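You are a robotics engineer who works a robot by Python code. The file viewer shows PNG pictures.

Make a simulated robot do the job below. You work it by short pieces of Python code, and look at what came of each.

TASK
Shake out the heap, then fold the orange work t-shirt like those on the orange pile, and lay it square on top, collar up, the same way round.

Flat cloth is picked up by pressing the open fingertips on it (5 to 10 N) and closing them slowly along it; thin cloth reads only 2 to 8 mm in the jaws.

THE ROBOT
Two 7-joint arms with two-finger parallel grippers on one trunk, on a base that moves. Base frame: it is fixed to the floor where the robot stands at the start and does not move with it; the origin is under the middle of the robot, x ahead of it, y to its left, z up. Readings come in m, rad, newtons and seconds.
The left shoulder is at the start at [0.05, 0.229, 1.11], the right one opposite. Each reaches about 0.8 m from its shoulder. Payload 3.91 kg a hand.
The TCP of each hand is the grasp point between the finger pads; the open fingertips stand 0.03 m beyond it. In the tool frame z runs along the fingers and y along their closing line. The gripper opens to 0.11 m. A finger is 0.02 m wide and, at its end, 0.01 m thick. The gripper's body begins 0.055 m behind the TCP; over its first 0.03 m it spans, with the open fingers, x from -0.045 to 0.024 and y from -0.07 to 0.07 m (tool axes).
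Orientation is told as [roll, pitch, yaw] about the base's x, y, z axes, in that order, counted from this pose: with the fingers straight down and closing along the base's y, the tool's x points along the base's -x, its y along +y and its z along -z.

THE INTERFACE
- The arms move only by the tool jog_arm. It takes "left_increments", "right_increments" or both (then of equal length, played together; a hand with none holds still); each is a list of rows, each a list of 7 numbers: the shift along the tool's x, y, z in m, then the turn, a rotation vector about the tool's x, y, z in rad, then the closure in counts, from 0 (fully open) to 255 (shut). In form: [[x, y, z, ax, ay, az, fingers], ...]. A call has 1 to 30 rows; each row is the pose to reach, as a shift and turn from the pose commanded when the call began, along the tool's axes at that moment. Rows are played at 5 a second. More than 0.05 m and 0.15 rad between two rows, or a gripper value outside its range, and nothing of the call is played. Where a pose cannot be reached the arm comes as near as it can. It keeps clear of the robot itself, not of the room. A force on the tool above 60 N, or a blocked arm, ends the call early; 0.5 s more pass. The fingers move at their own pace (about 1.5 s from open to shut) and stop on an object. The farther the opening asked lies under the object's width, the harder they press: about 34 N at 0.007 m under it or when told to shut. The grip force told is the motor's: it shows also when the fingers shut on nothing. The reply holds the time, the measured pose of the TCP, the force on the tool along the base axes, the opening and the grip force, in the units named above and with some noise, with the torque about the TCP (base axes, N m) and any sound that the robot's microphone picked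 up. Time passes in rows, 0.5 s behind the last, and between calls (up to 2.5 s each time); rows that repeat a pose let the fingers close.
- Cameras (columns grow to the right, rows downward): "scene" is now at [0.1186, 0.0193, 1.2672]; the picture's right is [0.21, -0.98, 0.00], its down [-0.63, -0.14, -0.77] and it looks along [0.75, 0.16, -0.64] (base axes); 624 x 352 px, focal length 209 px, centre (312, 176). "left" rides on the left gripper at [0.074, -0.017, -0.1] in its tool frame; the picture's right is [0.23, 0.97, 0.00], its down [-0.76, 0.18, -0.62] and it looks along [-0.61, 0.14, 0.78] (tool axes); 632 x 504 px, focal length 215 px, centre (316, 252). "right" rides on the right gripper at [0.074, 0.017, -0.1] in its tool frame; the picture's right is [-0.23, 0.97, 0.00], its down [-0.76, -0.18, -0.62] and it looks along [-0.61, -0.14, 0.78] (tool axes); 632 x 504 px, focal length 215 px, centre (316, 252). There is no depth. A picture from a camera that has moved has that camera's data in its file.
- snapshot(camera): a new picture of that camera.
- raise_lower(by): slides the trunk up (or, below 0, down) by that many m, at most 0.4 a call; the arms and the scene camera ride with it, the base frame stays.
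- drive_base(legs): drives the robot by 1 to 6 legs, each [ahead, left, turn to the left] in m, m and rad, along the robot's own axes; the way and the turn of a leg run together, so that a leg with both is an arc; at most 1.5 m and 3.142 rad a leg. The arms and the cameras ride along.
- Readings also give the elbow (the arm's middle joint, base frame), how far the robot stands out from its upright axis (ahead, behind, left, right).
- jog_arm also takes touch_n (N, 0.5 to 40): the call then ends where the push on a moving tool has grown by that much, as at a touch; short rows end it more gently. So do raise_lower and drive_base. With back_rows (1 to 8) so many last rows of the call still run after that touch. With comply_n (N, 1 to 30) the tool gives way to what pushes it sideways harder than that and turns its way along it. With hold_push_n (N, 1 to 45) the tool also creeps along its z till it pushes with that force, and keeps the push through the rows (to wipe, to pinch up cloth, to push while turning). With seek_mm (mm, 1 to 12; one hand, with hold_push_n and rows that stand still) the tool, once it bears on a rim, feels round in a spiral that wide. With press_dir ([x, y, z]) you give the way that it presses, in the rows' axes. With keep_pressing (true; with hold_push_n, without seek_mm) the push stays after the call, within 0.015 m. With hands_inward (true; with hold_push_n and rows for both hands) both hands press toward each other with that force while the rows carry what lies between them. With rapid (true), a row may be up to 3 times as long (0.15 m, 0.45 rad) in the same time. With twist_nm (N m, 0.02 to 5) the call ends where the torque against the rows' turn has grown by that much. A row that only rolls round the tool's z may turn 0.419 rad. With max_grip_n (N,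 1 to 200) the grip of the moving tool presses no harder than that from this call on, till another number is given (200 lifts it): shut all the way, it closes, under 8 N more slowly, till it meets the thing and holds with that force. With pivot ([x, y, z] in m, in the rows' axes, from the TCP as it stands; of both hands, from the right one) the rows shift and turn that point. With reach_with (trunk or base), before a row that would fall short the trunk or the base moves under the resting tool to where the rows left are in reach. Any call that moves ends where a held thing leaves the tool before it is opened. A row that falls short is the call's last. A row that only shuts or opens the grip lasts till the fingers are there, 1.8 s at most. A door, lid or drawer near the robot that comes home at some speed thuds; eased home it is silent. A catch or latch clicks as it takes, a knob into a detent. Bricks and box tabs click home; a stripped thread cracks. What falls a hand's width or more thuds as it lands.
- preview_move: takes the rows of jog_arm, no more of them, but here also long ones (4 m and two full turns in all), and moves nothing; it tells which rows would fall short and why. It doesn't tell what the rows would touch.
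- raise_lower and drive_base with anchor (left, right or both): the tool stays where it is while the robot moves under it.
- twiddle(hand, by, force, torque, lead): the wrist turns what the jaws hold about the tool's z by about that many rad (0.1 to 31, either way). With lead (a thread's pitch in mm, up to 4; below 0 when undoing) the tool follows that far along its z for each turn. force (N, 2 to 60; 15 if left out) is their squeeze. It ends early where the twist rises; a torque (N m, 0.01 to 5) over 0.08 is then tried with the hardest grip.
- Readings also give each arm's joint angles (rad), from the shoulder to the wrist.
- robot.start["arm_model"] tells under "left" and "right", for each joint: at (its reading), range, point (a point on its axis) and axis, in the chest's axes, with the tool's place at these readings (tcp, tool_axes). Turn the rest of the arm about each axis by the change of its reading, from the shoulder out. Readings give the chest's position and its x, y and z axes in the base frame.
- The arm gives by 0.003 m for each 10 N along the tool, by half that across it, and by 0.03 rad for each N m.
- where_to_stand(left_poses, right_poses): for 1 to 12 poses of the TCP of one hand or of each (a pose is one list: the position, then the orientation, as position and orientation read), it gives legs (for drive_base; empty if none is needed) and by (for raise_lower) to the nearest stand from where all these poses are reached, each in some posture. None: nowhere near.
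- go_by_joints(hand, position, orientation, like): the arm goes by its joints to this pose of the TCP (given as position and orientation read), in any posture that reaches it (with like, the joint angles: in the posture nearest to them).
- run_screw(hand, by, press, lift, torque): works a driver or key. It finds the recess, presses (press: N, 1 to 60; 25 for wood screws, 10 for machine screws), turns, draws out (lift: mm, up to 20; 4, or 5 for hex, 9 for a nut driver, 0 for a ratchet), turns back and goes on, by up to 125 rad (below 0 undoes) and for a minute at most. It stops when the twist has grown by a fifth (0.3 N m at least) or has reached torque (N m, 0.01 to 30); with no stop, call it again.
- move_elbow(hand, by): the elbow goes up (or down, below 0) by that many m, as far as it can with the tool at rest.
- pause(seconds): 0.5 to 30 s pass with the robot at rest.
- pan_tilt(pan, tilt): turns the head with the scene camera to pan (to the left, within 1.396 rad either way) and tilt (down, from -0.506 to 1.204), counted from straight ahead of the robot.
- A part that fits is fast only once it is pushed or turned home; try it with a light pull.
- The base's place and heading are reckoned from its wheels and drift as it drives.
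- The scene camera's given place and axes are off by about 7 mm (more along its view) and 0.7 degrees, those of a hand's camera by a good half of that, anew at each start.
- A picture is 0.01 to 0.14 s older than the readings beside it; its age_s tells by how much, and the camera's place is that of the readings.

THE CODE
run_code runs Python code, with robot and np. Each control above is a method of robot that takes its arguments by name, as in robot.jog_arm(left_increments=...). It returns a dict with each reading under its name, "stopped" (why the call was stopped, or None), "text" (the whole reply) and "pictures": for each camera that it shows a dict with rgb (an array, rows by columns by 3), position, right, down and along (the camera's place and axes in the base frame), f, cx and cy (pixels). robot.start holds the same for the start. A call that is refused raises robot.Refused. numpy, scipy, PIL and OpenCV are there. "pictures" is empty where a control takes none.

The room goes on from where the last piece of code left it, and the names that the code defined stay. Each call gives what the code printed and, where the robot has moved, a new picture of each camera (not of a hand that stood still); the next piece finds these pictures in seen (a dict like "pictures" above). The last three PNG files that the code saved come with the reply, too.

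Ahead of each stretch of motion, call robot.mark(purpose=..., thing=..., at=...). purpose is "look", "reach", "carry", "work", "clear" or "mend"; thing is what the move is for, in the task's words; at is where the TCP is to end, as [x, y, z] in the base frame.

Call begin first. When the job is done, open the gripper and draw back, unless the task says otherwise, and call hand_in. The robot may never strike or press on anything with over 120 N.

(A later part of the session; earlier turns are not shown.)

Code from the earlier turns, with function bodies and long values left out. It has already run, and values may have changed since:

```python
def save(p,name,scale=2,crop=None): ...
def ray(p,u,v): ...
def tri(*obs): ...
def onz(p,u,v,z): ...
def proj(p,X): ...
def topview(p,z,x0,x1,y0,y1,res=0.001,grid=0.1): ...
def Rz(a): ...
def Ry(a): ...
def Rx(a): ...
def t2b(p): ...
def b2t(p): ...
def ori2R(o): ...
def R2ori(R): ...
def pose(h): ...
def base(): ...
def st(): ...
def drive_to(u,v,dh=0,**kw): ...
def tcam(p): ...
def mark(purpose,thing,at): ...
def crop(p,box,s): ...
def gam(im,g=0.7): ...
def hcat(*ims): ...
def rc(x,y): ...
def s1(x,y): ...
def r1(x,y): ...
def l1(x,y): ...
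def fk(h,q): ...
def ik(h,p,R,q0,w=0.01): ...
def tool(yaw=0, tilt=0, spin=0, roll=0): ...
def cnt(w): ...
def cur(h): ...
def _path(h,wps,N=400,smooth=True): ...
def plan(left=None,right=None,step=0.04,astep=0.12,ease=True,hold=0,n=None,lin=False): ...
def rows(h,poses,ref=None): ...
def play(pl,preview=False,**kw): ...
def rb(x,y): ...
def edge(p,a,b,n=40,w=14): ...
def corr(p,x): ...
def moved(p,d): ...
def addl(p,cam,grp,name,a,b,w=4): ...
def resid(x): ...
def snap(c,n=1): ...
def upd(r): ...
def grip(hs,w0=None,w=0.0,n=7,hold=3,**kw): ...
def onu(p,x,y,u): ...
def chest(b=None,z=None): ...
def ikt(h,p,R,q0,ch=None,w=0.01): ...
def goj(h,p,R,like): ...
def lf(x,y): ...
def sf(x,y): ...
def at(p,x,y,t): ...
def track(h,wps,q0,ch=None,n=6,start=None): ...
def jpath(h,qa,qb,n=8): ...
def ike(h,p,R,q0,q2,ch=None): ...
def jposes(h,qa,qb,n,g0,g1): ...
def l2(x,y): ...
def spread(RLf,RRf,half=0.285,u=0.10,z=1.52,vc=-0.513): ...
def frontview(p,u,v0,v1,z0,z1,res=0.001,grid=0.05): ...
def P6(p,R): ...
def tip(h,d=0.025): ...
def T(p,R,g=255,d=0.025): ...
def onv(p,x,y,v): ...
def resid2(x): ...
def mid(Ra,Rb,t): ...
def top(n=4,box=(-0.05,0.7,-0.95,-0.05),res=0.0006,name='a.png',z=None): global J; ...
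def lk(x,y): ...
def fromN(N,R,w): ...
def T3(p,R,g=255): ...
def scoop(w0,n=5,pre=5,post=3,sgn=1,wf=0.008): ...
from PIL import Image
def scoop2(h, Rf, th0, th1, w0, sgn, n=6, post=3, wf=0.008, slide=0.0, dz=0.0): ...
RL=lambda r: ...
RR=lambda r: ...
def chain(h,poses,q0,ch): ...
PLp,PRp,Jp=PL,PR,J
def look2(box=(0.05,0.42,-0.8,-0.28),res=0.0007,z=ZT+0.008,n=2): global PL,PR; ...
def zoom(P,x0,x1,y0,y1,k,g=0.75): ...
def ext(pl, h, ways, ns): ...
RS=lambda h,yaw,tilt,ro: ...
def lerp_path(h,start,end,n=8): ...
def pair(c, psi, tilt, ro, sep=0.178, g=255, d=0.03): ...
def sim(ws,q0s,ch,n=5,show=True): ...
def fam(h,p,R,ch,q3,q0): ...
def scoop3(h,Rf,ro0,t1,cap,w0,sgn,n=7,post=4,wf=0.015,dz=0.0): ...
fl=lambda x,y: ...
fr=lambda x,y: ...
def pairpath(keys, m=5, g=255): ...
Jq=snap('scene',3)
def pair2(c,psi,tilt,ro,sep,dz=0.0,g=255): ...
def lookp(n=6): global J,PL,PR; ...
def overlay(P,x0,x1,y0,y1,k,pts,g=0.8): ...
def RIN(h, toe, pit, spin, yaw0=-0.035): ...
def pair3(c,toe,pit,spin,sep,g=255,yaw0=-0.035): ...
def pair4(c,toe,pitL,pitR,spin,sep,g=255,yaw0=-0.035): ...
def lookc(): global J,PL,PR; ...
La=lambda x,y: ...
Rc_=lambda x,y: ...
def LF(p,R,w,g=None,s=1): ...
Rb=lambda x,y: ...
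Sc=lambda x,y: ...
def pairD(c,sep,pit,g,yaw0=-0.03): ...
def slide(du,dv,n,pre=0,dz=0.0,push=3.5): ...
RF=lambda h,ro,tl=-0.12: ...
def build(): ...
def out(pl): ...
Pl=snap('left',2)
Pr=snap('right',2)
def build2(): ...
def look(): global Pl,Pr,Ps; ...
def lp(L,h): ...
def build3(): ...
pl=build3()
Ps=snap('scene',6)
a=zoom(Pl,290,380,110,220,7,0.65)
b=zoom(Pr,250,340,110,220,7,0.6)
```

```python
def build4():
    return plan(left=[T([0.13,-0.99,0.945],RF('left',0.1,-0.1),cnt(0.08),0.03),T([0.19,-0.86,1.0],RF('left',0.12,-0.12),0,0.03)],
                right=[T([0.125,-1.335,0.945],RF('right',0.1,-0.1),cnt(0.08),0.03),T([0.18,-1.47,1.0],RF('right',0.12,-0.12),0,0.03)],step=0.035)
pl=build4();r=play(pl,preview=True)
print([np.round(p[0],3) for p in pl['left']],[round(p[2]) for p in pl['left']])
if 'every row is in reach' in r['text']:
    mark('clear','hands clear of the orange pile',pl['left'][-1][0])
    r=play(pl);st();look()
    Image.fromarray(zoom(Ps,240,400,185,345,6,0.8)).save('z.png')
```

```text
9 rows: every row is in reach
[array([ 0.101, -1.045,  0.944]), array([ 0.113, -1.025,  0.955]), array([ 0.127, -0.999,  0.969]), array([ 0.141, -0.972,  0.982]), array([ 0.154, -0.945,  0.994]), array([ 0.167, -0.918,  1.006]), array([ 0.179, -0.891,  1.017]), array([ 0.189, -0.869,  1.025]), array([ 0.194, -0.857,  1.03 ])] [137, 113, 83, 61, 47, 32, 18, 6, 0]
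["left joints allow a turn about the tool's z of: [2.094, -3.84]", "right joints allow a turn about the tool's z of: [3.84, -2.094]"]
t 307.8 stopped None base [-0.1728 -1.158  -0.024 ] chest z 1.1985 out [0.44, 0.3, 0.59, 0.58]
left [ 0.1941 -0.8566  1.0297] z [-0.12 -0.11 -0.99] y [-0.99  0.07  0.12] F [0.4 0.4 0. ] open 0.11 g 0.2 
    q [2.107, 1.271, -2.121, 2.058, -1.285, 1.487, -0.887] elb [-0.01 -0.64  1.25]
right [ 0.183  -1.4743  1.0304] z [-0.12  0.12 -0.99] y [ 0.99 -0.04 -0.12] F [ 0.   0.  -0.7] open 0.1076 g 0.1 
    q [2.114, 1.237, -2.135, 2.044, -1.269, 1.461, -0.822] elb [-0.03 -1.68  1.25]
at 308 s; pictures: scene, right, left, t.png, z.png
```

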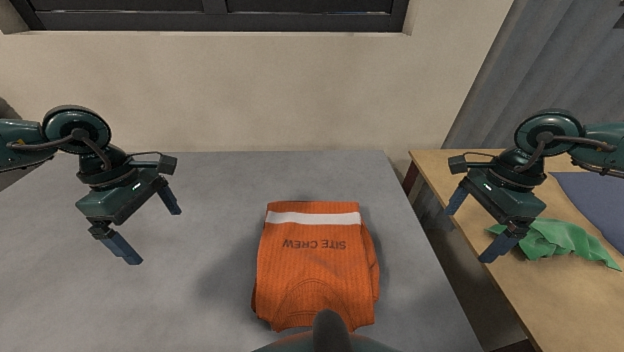

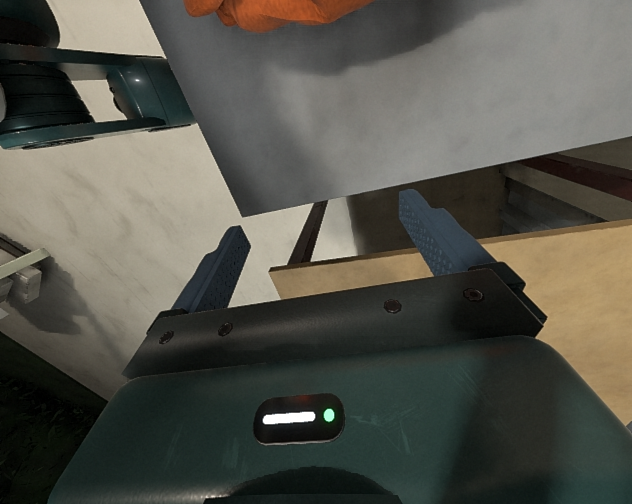

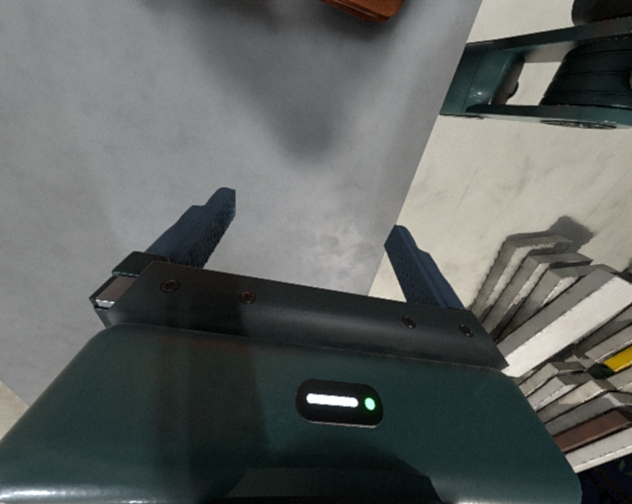

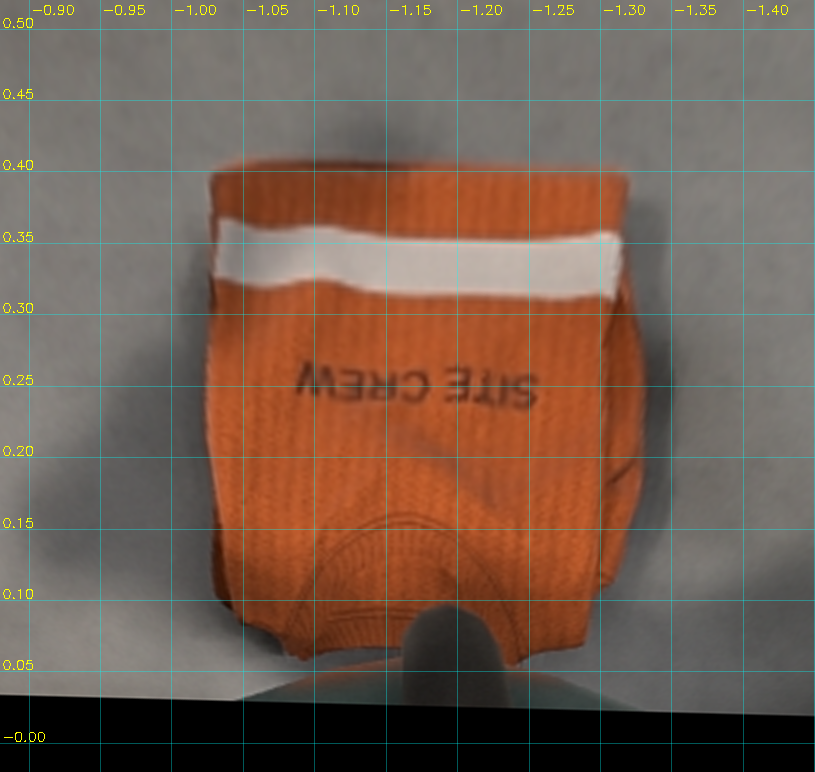

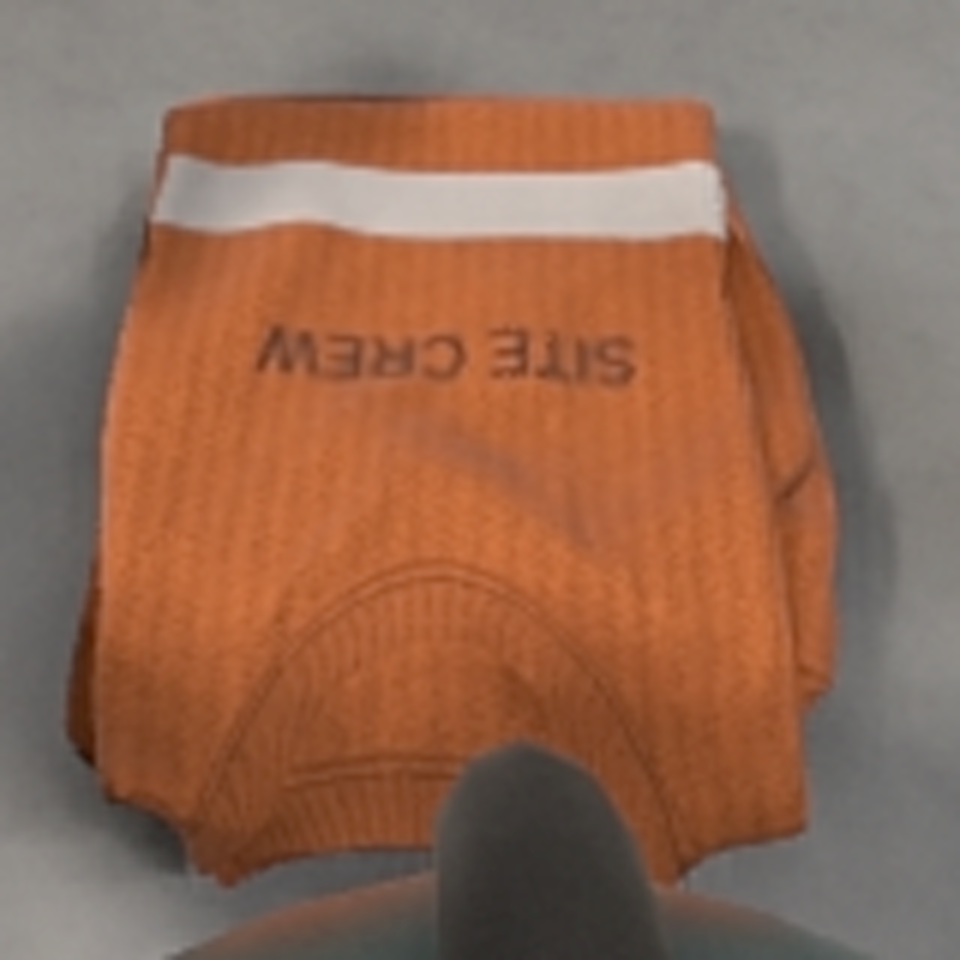

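```python
for k in ['C','Bc','Cc','D','H','J','Jr','JL','JR','K','KR','JP','PS','Jp','J_f','Jq','J_low','J_hi','J_b']:
    P=globals()[k];print(k,np.round(P['position'],3),np.round(P['along'],2),P['rgb'].shape)
Pr=snap('right',6);Pl=snap('left',6);Ps=snap('scene',8)
Image.fromarray(np.vstack([zoom(Pr,170,400,0,70,6,0.7),zoom(Pl,230,460,0,70,6,0.55)])).save('z.png')
```

```text
C [ 0.054 -0.474  0.939] [ 0.62 -0.01 -0.78] (504, 632, 3)
Bc [ 0.01  -0.495  0.999] [ 0.62  0.07 -0.78] (504, 632, 3)
Cc [ 0.055 -0.471  0.937] [ 0.63 -0.01 -0.78] (504, 632, 3)
D [ 0.018 -0.456  0.922] [ 0.75 -0.14 -0.65] (504, 632, 3)
H [-0.171 -0.508  1.476] [ 0.91 -0.   -0.41] (352, 624, 3)
J [-0.05  -1.152  1.367] [ 0.75 -0.03 -0.66] (352, 624, 3)
Jr [-0.071 -0.516  1.213] [ 0.58  0.   -0.81] (352, 624, 3)
JL [ 0.399 -0.154  0.892] [ 0.86 -0.48 -0.16] (504, 632, 3)
JR [ 0.394 -0.802  0.906] [ 0.96 -0.07 -0.27] (504, 632, 3)
K [ 0.06  -0.827  0.989] [ 0.6   0.02 -0.8 ] (504, 632, 3)
KR [ 0.422 -0.898  0.968] [-0.61  0.22 -0.76] (504, 632, 3)
JP [-0.064 -0.506  1.347] [ 0.58 -0.   -0.81] (352, 624, 3)
PS [-0.065 -0.661  1.348] [ 0.58 -0.01 -0.81] (352, 624, 3)
Jp [-0.065 -0.661  1.348] [ 0.58 -0.01 -0.81] (352, 624, 3)
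J_f [-0.065 -0.32   1.347] [ 0.58 -0.01 -0.81] (352, 624, 3)
Jq [-0.124 -0.417  1.361] [ 0.11 -0.69 -0.72] (352, 624, 3)
J_low [-0.264 -1.147  1.179] [ 0.75 -0.02 -0.66] (352, 624, 3)
J_hi [-0.263 -1.147  1.428] [ 0.75 -0.02 -0.66] (352, 624, 3)
J_b [-0.05  -1.152  1.367] [ 0.75 -0.03 -0.66] (352, 624, 3)
at 308 s; pictures: z.png
```

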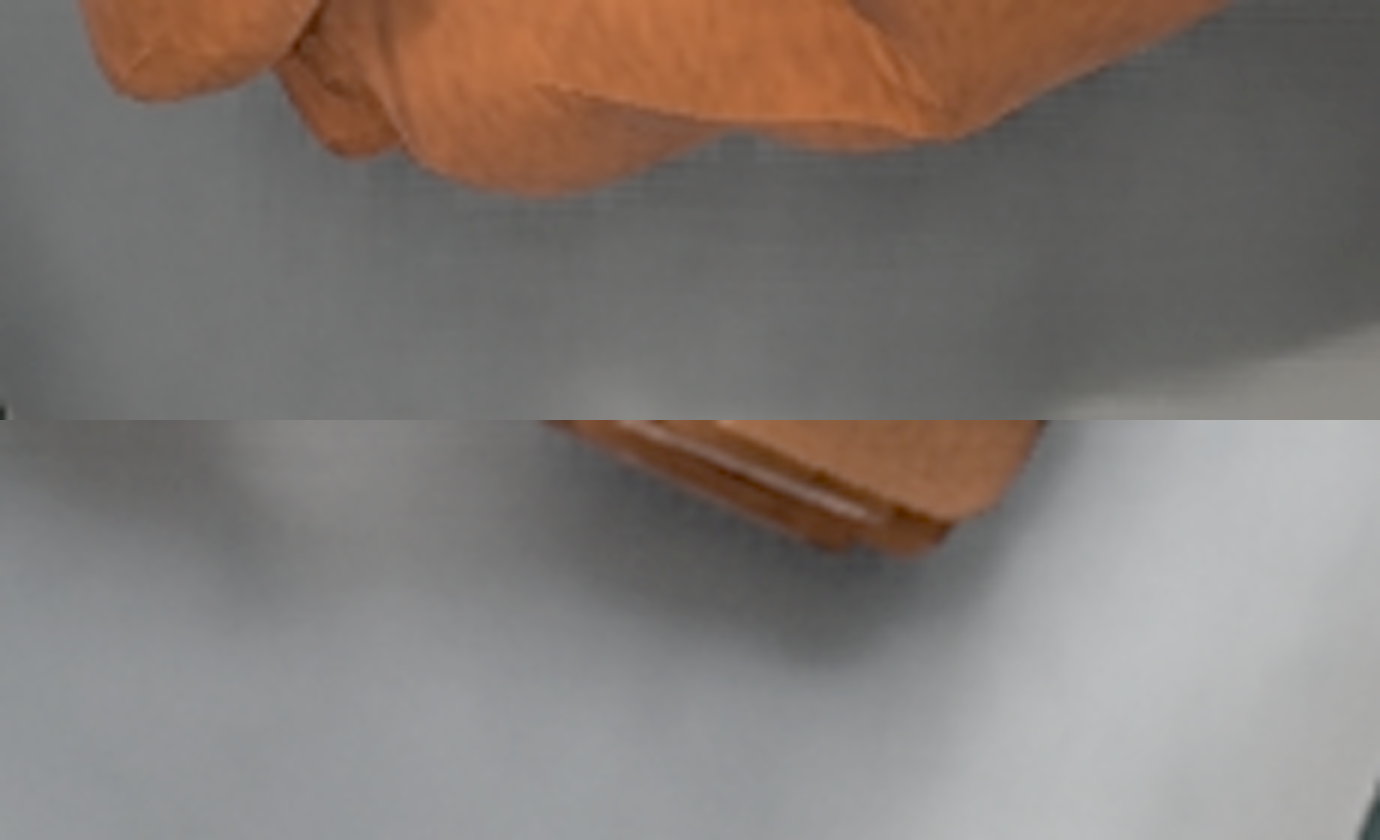

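```python
ims=[topview(P,z,-0.02,0.52,-1.42,-0.92,0.001,0.05) for P,z in((Jq,0.84),(Jp,0.84),(Ps,0.855))]
Image.fromarray(gam(np.hstack(ims),0.8)).save('t.png')
# right edge of the under half, seen by scene and right-hand camera
print('crease', tri((Pr,170+935/6,135/6),(Ps,240+818/6,185+460/6)))
print('hem corner', tri((Pr,170+350/6,155/6),(Ps,240+828/6,185+690/6)))
print('shoulder corner', tri((Pr,170+130/6,97/6),(Ps,240+805/6,185+828/6)))
```

```text
crease (array([ 0.207 , -1.3356,  0.8376]), [0.0030198208831014074, 0.0030198208831011455])
hem corner (array([ 0.1135, -1.3123,  0.8484]), [0.002376480764790805, 0.002376480764791032])
shoulder corner (array([ 0.0741, -1.2932,  0.8396]), [0.00011930501163351313, 0.0001193050116338239])
at 308 s; pictures: t.png
```

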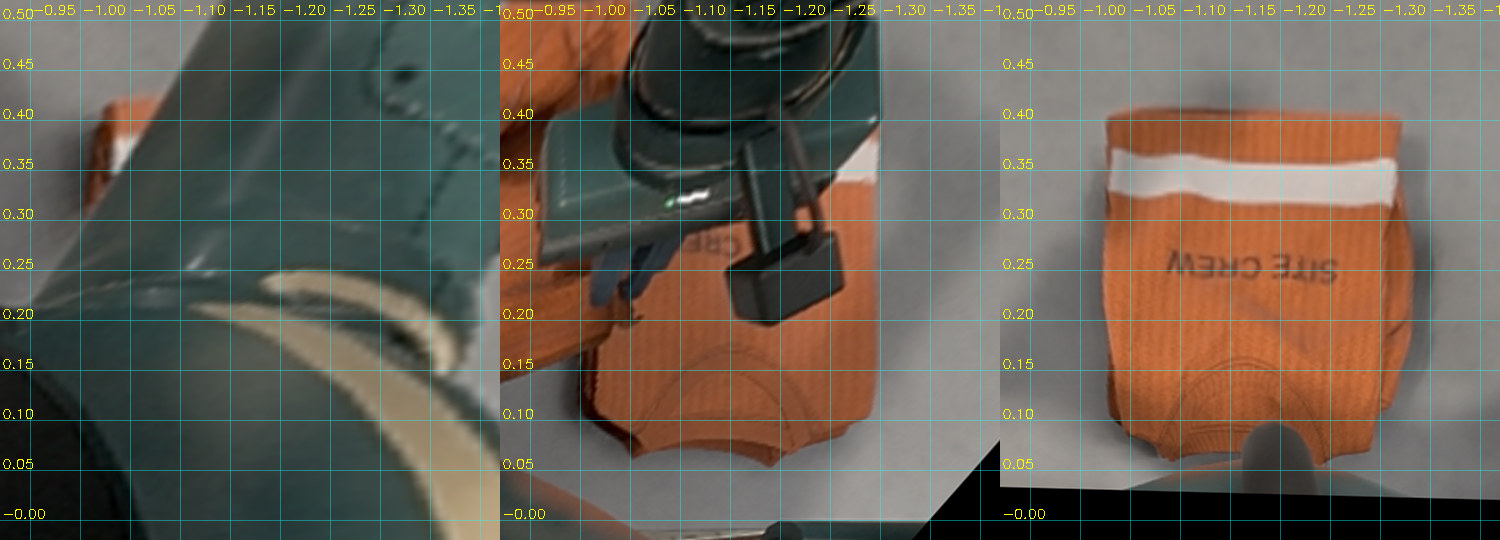

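Request:
hand_in()

```text
Handed in.
```

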